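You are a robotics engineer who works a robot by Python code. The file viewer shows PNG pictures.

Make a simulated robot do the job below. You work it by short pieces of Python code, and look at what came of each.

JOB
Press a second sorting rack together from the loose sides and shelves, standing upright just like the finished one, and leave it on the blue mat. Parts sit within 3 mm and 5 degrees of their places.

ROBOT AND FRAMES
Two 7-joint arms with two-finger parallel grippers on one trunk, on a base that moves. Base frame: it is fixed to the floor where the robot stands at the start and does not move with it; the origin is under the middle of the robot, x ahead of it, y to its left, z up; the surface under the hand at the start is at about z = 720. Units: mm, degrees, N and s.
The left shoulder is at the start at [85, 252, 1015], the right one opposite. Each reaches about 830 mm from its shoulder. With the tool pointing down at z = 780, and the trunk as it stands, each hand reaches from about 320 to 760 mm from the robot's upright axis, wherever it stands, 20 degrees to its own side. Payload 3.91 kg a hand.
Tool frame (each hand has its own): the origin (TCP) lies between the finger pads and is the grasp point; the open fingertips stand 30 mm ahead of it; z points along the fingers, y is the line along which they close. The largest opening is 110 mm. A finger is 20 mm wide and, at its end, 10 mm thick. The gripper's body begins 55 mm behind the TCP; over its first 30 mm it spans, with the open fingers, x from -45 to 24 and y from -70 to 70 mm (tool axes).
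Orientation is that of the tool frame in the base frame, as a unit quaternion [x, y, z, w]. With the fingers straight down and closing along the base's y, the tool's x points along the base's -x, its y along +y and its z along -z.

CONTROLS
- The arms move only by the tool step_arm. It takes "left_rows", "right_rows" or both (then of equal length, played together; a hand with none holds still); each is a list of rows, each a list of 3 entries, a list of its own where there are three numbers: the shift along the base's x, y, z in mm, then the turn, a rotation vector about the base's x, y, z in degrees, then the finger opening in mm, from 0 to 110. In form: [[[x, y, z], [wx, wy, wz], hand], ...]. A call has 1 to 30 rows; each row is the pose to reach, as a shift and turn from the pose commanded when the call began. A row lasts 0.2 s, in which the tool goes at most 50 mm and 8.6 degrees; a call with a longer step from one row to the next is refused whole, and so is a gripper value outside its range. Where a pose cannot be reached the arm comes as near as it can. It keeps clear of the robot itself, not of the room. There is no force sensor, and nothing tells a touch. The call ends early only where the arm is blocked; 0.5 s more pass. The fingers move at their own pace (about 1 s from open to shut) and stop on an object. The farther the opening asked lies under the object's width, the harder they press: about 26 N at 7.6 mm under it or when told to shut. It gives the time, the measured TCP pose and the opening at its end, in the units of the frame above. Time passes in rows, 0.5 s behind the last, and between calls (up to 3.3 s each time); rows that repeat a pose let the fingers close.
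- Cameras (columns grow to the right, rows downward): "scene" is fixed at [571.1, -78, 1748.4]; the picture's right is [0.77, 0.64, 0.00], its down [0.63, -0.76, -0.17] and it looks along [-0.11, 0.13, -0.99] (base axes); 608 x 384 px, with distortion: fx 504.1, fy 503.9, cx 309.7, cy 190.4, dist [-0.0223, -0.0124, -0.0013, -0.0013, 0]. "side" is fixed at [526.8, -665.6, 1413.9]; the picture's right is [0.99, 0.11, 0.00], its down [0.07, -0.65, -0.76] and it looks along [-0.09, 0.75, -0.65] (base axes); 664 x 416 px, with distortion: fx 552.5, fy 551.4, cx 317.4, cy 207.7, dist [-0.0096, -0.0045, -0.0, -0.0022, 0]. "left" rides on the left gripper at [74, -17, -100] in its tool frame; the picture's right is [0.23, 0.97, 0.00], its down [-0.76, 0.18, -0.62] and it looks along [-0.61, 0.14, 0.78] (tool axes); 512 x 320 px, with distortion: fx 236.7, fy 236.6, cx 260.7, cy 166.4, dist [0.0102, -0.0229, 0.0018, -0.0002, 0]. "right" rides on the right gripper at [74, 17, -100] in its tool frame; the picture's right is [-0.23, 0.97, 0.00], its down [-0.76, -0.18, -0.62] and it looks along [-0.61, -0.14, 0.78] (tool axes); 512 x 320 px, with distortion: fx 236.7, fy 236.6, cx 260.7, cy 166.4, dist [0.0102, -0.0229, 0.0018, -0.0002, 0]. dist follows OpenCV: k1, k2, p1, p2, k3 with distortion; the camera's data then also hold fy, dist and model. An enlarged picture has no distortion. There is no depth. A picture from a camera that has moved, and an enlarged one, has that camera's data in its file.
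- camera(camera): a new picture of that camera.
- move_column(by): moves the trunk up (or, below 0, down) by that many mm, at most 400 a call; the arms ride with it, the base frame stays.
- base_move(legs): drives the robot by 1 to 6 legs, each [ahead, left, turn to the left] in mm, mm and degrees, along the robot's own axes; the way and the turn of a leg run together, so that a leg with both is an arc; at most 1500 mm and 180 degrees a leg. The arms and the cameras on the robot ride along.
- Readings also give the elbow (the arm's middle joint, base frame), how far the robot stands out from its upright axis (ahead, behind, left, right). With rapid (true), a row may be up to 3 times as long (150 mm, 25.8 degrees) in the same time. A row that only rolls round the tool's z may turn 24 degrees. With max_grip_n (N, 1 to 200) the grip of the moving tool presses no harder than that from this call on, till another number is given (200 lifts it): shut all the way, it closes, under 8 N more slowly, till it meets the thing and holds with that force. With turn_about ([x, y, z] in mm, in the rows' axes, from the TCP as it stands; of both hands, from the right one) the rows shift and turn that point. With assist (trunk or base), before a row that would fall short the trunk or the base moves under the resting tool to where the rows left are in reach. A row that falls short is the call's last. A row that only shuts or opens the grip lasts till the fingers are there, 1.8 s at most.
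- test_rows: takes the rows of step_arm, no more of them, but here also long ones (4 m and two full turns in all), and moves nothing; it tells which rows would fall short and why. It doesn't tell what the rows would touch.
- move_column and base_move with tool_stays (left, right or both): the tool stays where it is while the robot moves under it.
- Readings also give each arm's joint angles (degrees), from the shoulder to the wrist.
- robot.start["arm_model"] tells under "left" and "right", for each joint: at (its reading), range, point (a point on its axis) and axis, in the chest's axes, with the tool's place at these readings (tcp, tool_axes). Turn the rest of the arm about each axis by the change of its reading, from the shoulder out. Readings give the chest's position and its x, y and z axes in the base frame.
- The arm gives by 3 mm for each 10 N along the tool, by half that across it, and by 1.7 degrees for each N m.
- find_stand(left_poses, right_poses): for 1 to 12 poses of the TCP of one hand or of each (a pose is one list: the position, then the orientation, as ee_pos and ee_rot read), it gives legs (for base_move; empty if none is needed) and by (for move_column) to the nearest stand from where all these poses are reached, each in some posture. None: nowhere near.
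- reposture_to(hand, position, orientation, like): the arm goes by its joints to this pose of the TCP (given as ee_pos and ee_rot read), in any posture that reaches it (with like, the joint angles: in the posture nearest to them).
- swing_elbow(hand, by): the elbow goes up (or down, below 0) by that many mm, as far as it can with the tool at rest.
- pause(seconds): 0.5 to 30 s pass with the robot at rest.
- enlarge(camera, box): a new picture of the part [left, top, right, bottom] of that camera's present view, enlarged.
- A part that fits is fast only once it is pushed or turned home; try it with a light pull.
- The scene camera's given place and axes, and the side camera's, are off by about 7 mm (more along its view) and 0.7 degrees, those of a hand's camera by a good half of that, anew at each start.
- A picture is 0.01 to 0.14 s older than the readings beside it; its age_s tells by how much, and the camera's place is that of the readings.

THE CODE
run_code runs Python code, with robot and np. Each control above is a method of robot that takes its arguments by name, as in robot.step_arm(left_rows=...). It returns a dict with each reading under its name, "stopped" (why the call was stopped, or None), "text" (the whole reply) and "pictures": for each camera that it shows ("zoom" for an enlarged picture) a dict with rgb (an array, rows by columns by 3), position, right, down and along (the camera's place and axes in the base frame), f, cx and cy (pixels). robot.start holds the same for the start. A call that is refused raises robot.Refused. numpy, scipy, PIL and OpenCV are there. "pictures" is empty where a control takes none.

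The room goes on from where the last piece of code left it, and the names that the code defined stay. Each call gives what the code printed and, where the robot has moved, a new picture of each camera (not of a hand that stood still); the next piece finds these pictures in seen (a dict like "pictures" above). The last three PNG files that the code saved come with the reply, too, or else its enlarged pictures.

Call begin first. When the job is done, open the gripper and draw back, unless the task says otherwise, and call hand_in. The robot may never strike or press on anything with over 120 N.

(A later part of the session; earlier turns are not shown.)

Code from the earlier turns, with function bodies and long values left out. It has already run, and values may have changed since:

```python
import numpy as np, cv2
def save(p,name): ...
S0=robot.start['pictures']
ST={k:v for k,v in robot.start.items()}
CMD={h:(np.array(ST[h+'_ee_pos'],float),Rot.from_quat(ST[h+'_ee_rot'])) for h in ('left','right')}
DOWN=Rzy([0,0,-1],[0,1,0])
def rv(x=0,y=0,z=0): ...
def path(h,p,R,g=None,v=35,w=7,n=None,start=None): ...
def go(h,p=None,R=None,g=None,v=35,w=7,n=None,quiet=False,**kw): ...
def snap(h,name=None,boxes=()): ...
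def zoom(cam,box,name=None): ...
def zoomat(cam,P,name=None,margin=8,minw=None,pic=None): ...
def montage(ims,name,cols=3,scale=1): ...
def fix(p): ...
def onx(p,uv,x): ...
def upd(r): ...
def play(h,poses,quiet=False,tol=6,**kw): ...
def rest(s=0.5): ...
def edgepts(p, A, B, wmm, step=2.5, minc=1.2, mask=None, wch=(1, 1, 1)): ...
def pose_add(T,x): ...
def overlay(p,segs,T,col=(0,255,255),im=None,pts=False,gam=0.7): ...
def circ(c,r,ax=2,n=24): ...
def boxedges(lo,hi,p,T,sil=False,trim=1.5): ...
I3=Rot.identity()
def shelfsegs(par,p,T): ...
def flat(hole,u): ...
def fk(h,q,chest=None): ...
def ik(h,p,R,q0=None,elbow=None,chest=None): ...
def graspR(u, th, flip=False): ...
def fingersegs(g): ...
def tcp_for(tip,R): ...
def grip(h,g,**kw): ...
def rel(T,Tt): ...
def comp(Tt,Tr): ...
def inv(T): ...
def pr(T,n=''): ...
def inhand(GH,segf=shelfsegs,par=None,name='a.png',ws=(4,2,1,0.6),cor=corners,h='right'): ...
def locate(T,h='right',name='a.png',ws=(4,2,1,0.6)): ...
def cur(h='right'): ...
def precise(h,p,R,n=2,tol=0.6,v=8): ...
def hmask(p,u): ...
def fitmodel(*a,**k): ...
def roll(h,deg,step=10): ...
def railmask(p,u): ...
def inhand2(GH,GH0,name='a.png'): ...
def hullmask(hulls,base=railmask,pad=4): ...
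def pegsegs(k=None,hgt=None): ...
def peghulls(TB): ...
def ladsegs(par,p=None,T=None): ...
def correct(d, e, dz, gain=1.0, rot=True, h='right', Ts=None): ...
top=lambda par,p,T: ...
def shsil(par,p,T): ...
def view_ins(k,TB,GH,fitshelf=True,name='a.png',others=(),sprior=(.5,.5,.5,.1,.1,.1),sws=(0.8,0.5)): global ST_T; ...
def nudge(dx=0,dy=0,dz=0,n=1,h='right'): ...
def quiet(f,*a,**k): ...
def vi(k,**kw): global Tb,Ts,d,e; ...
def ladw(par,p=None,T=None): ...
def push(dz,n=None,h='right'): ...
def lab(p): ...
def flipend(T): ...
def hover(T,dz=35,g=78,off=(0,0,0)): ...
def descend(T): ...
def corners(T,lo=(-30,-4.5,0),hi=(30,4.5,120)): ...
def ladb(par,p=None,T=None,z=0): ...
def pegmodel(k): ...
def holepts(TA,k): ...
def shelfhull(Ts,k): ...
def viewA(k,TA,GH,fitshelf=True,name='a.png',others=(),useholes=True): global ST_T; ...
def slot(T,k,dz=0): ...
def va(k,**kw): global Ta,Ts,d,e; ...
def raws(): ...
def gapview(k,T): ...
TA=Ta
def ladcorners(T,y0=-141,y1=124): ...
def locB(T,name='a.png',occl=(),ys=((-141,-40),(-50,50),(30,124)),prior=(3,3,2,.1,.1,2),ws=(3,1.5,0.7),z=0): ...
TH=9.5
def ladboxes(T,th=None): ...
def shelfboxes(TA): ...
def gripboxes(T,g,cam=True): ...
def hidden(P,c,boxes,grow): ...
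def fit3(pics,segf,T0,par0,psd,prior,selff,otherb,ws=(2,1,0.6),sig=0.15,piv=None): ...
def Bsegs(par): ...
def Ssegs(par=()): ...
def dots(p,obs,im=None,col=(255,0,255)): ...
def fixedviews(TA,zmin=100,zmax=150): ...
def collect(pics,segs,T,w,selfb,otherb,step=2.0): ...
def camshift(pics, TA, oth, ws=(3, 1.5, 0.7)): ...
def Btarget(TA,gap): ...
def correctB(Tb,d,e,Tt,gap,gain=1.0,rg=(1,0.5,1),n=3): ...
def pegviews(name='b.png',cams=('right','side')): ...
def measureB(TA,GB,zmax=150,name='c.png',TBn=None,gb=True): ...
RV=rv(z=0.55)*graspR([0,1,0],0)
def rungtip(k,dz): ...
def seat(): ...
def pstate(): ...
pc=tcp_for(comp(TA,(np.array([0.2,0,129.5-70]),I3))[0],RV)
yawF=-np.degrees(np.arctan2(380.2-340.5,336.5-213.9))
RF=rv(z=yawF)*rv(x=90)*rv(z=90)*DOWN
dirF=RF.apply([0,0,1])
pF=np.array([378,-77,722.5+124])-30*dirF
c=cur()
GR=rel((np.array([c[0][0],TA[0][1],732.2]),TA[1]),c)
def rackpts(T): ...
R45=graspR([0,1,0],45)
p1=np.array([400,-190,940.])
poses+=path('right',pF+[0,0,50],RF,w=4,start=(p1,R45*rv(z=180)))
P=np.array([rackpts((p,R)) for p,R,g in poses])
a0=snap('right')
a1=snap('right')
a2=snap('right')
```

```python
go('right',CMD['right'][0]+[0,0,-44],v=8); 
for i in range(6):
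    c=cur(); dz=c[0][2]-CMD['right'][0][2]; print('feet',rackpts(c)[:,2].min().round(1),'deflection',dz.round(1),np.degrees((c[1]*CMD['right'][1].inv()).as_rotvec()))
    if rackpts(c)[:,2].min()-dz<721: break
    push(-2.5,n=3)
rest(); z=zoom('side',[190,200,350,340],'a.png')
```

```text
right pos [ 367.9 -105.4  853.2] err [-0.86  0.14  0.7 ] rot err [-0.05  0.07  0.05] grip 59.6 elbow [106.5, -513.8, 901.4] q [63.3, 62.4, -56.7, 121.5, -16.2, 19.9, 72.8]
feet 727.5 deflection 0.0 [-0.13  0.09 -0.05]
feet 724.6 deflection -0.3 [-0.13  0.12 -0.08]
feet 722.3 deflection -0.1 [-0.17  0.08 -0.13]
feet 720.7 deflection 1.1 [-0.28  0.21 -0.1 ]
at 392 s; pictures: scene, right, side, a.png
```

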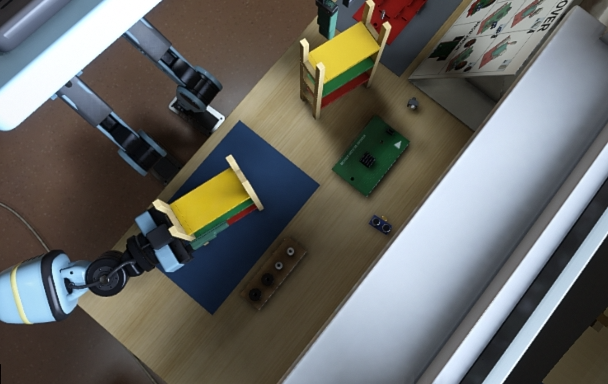

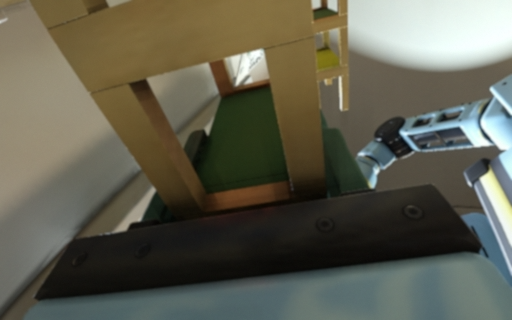

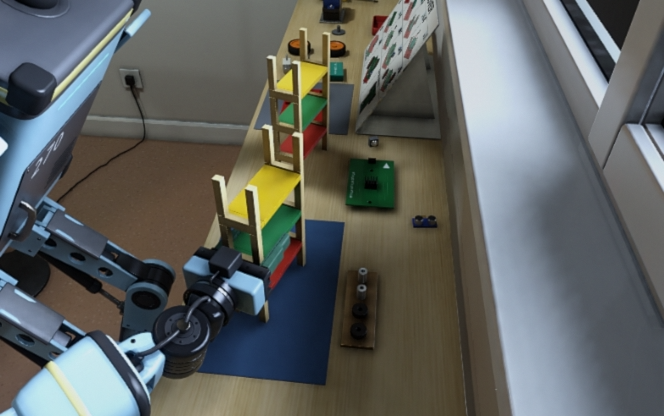

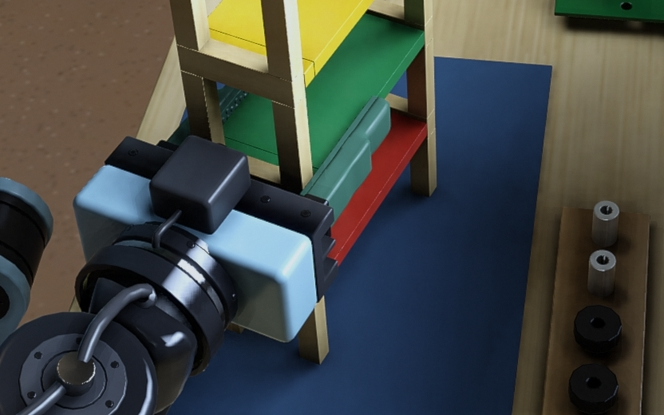

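```python
grip('right',63); grip('right',72); grip('right',100); rest()
go('right',CMD['right'][0]-dirF*40,v=8); go('right',CMD['right'][0]-dirF*90,v=15); rest(1)
z=zoom('side',[150,100,400,340],'a.png'); z=zoom('scene',[120,110,330,320],'b.png')
```

```text
right pos [ 368.6 -106.5  846.3] err [-0.16 -0.96  1.3 ] rot err [-0.16  0.08 -0.07] grip 62.4 elbow [108.8, -511.8, 897.4] q [62.7, 61.8, -56.8, 120.8, -16.4, 20.1, 72.1]
right pos [ 368.6 -106.4  846.3] err [-0.16 -0.86  1.3 ] rot err [-0.27  0.1  -0.18] grip 71.7 elbow [108.8, -511.8, 897.4] q [62.7, 61.8, -56.8, 120.8, -16.4, 20.1, 72.1]
right pos [ 368.6 -106.4  846.3] err [-0.16 -0.86  1.3 ] rot err [-0.27  0.1  -0.05] grip 99.8 elbow [108.8, -511.8, 897.4] q [62.7, 61.8, -56.8, 120.8, -16.4, 20.1, 72.1]
right pos [ 356.2 -143.7  845.7] err [-0.24 -0.1   0.7 ] rot err [-0.26  0.21 -0.07] grip 99.8 elbow [76.7, -528.5, 916.1] q [55.1, 67.6, -50.0, 121.2, -11.2, 26.0, 67.2]
right pos [ 326.5 -227.9  844.8] err [-2.21  1.32 -0.2 ] rot err [-0.27  0.1  -0.18] grip 99.8 elbow [35.6, -557.2, 979.6] q [38.9, 81.5, -38.7, 119.1, 4.9, 40.4, 52.4]
at 399 s; pictures: scene, right, side, a.png, b.png
```

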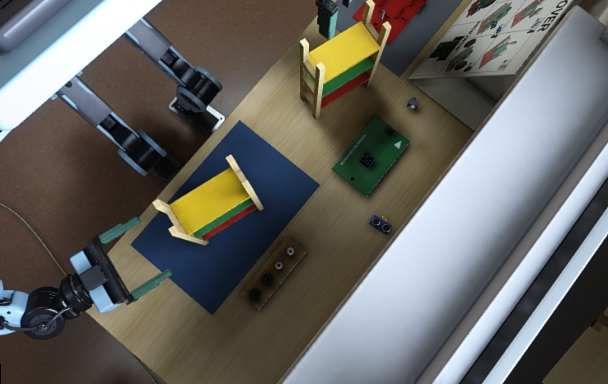

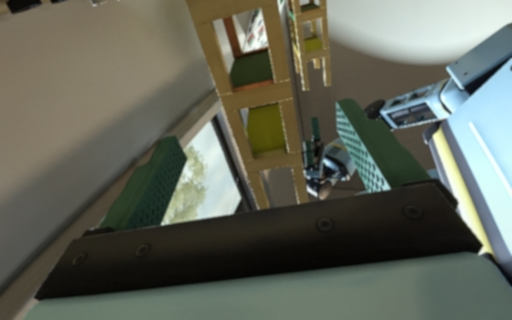

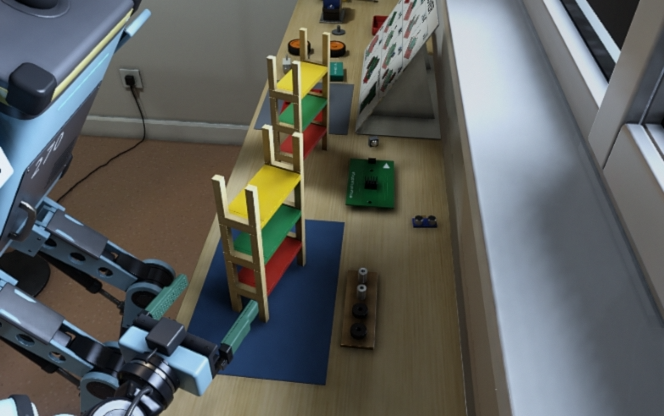

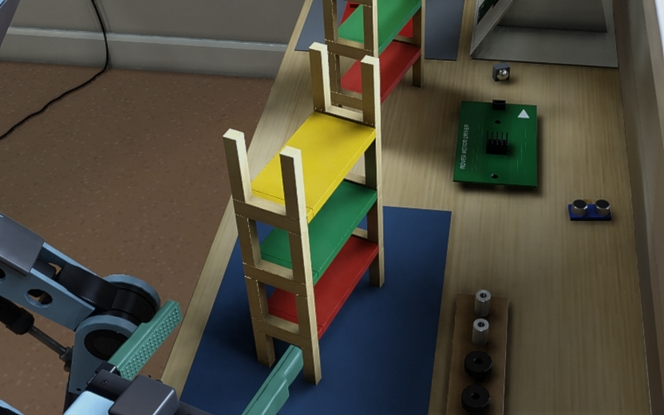

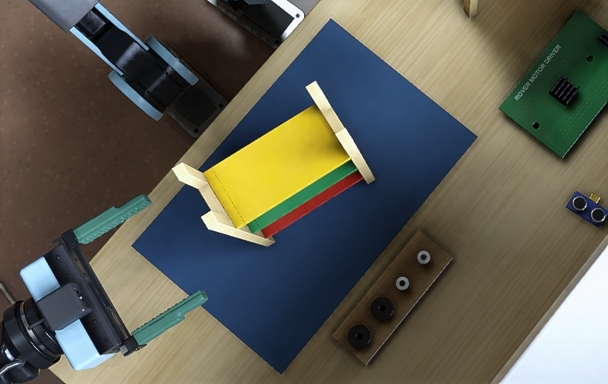

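```python
go('right',[330,-330,930],rv(z=-10)*rv(x=75)*rv(z=90)*DOWN,v=20,g=110); rest(2)
ims=[zoom('side',b) for b in ([205,160,320,232],[210,205,325,277],[215,250,330,322],[235,55,350,127])]
montage(ims,'a.png',cols=2)
now=snap('scene'); nows=snap('side')
montage([S0['scene'],now,S0['side'],nows],'b.png',cols=2)
```

```text
right pos [ 330.1 -329.6  930.6] err [0.1 0.4 0.6] rot err [-0.05  0.12 -0.14] grip 109.9 elbow [19.1, -558.9, 1104.9] q [43.5, 102.2, -32.0, 111.4, -0.2, 60.4, 70.6]
at 403 s; pictures: scene, right, side, a.png, b.png
```

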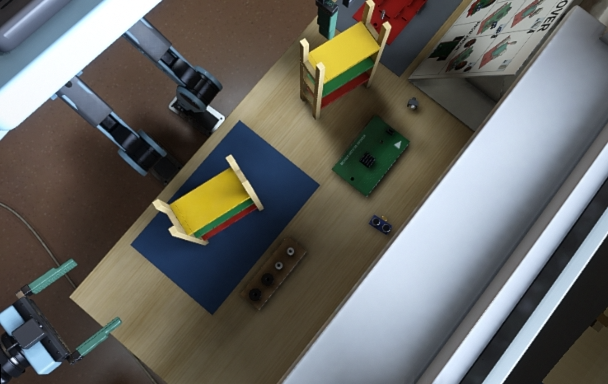

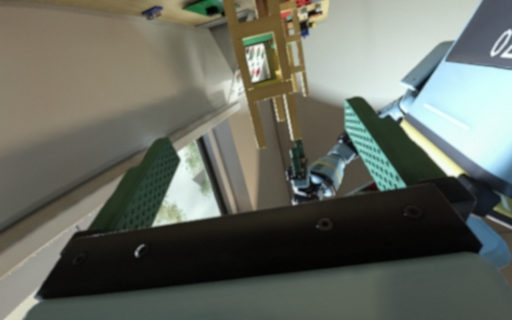

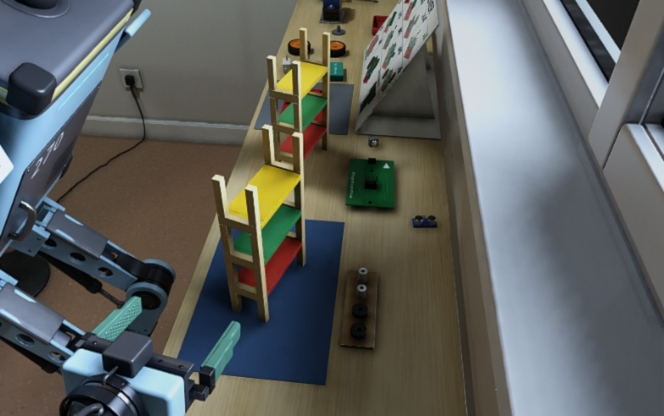

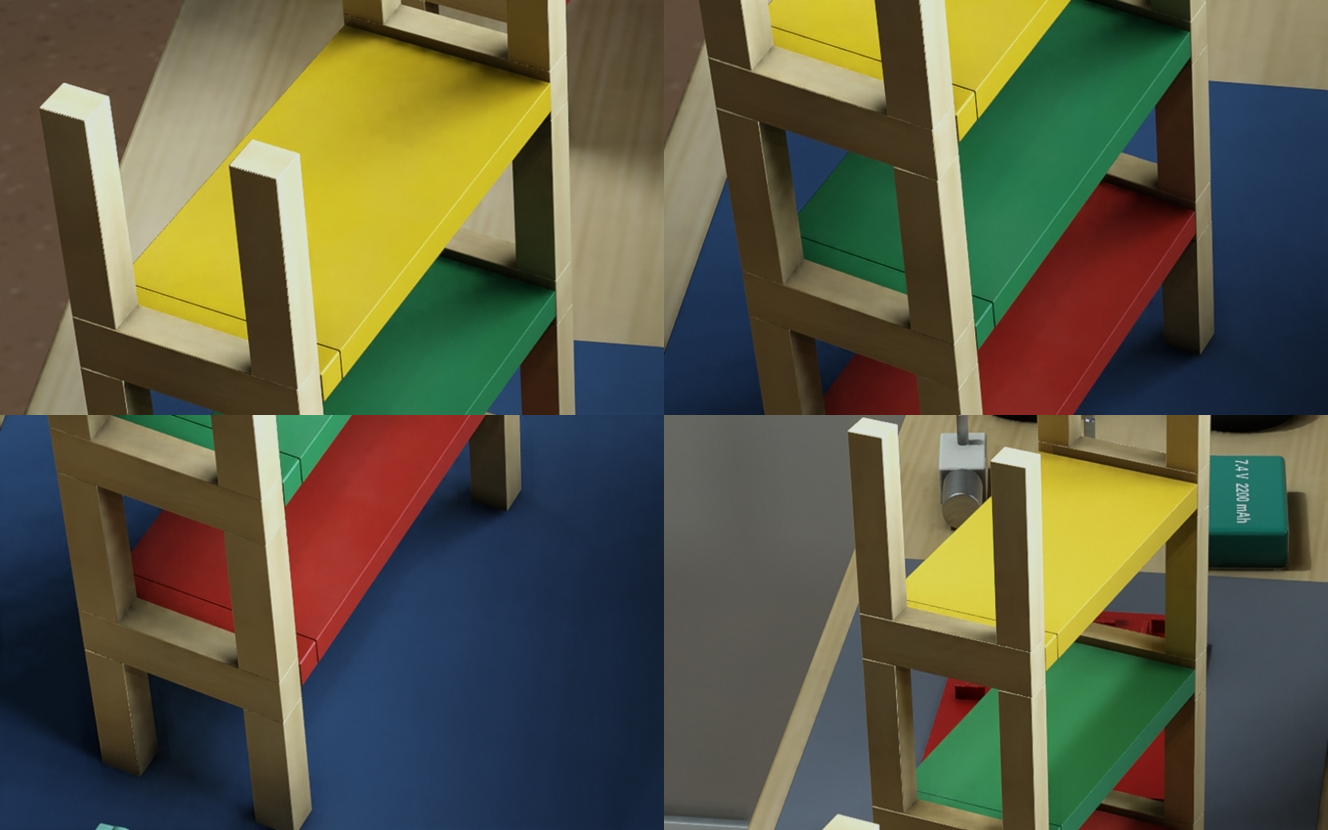

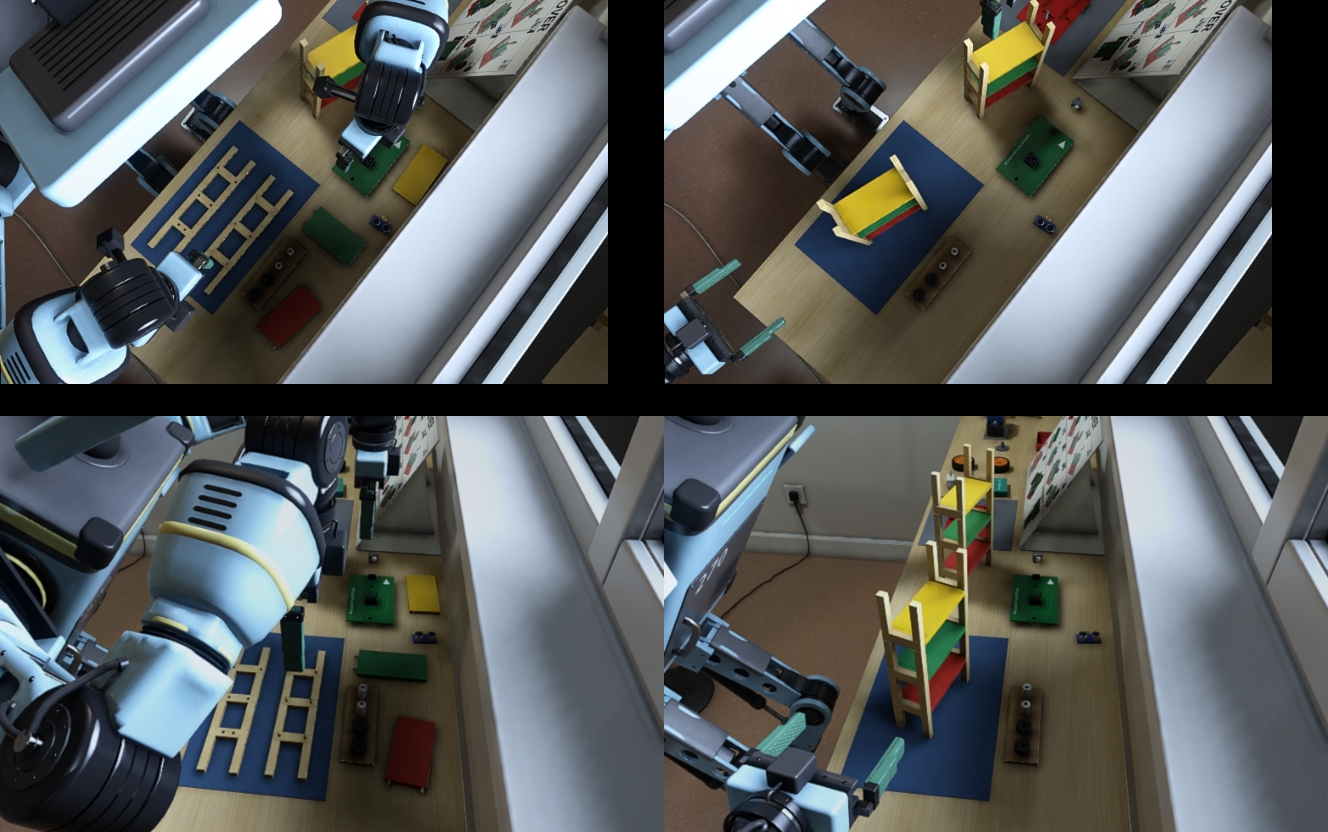

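Request:
hand_in()

```text
Handed in.
```

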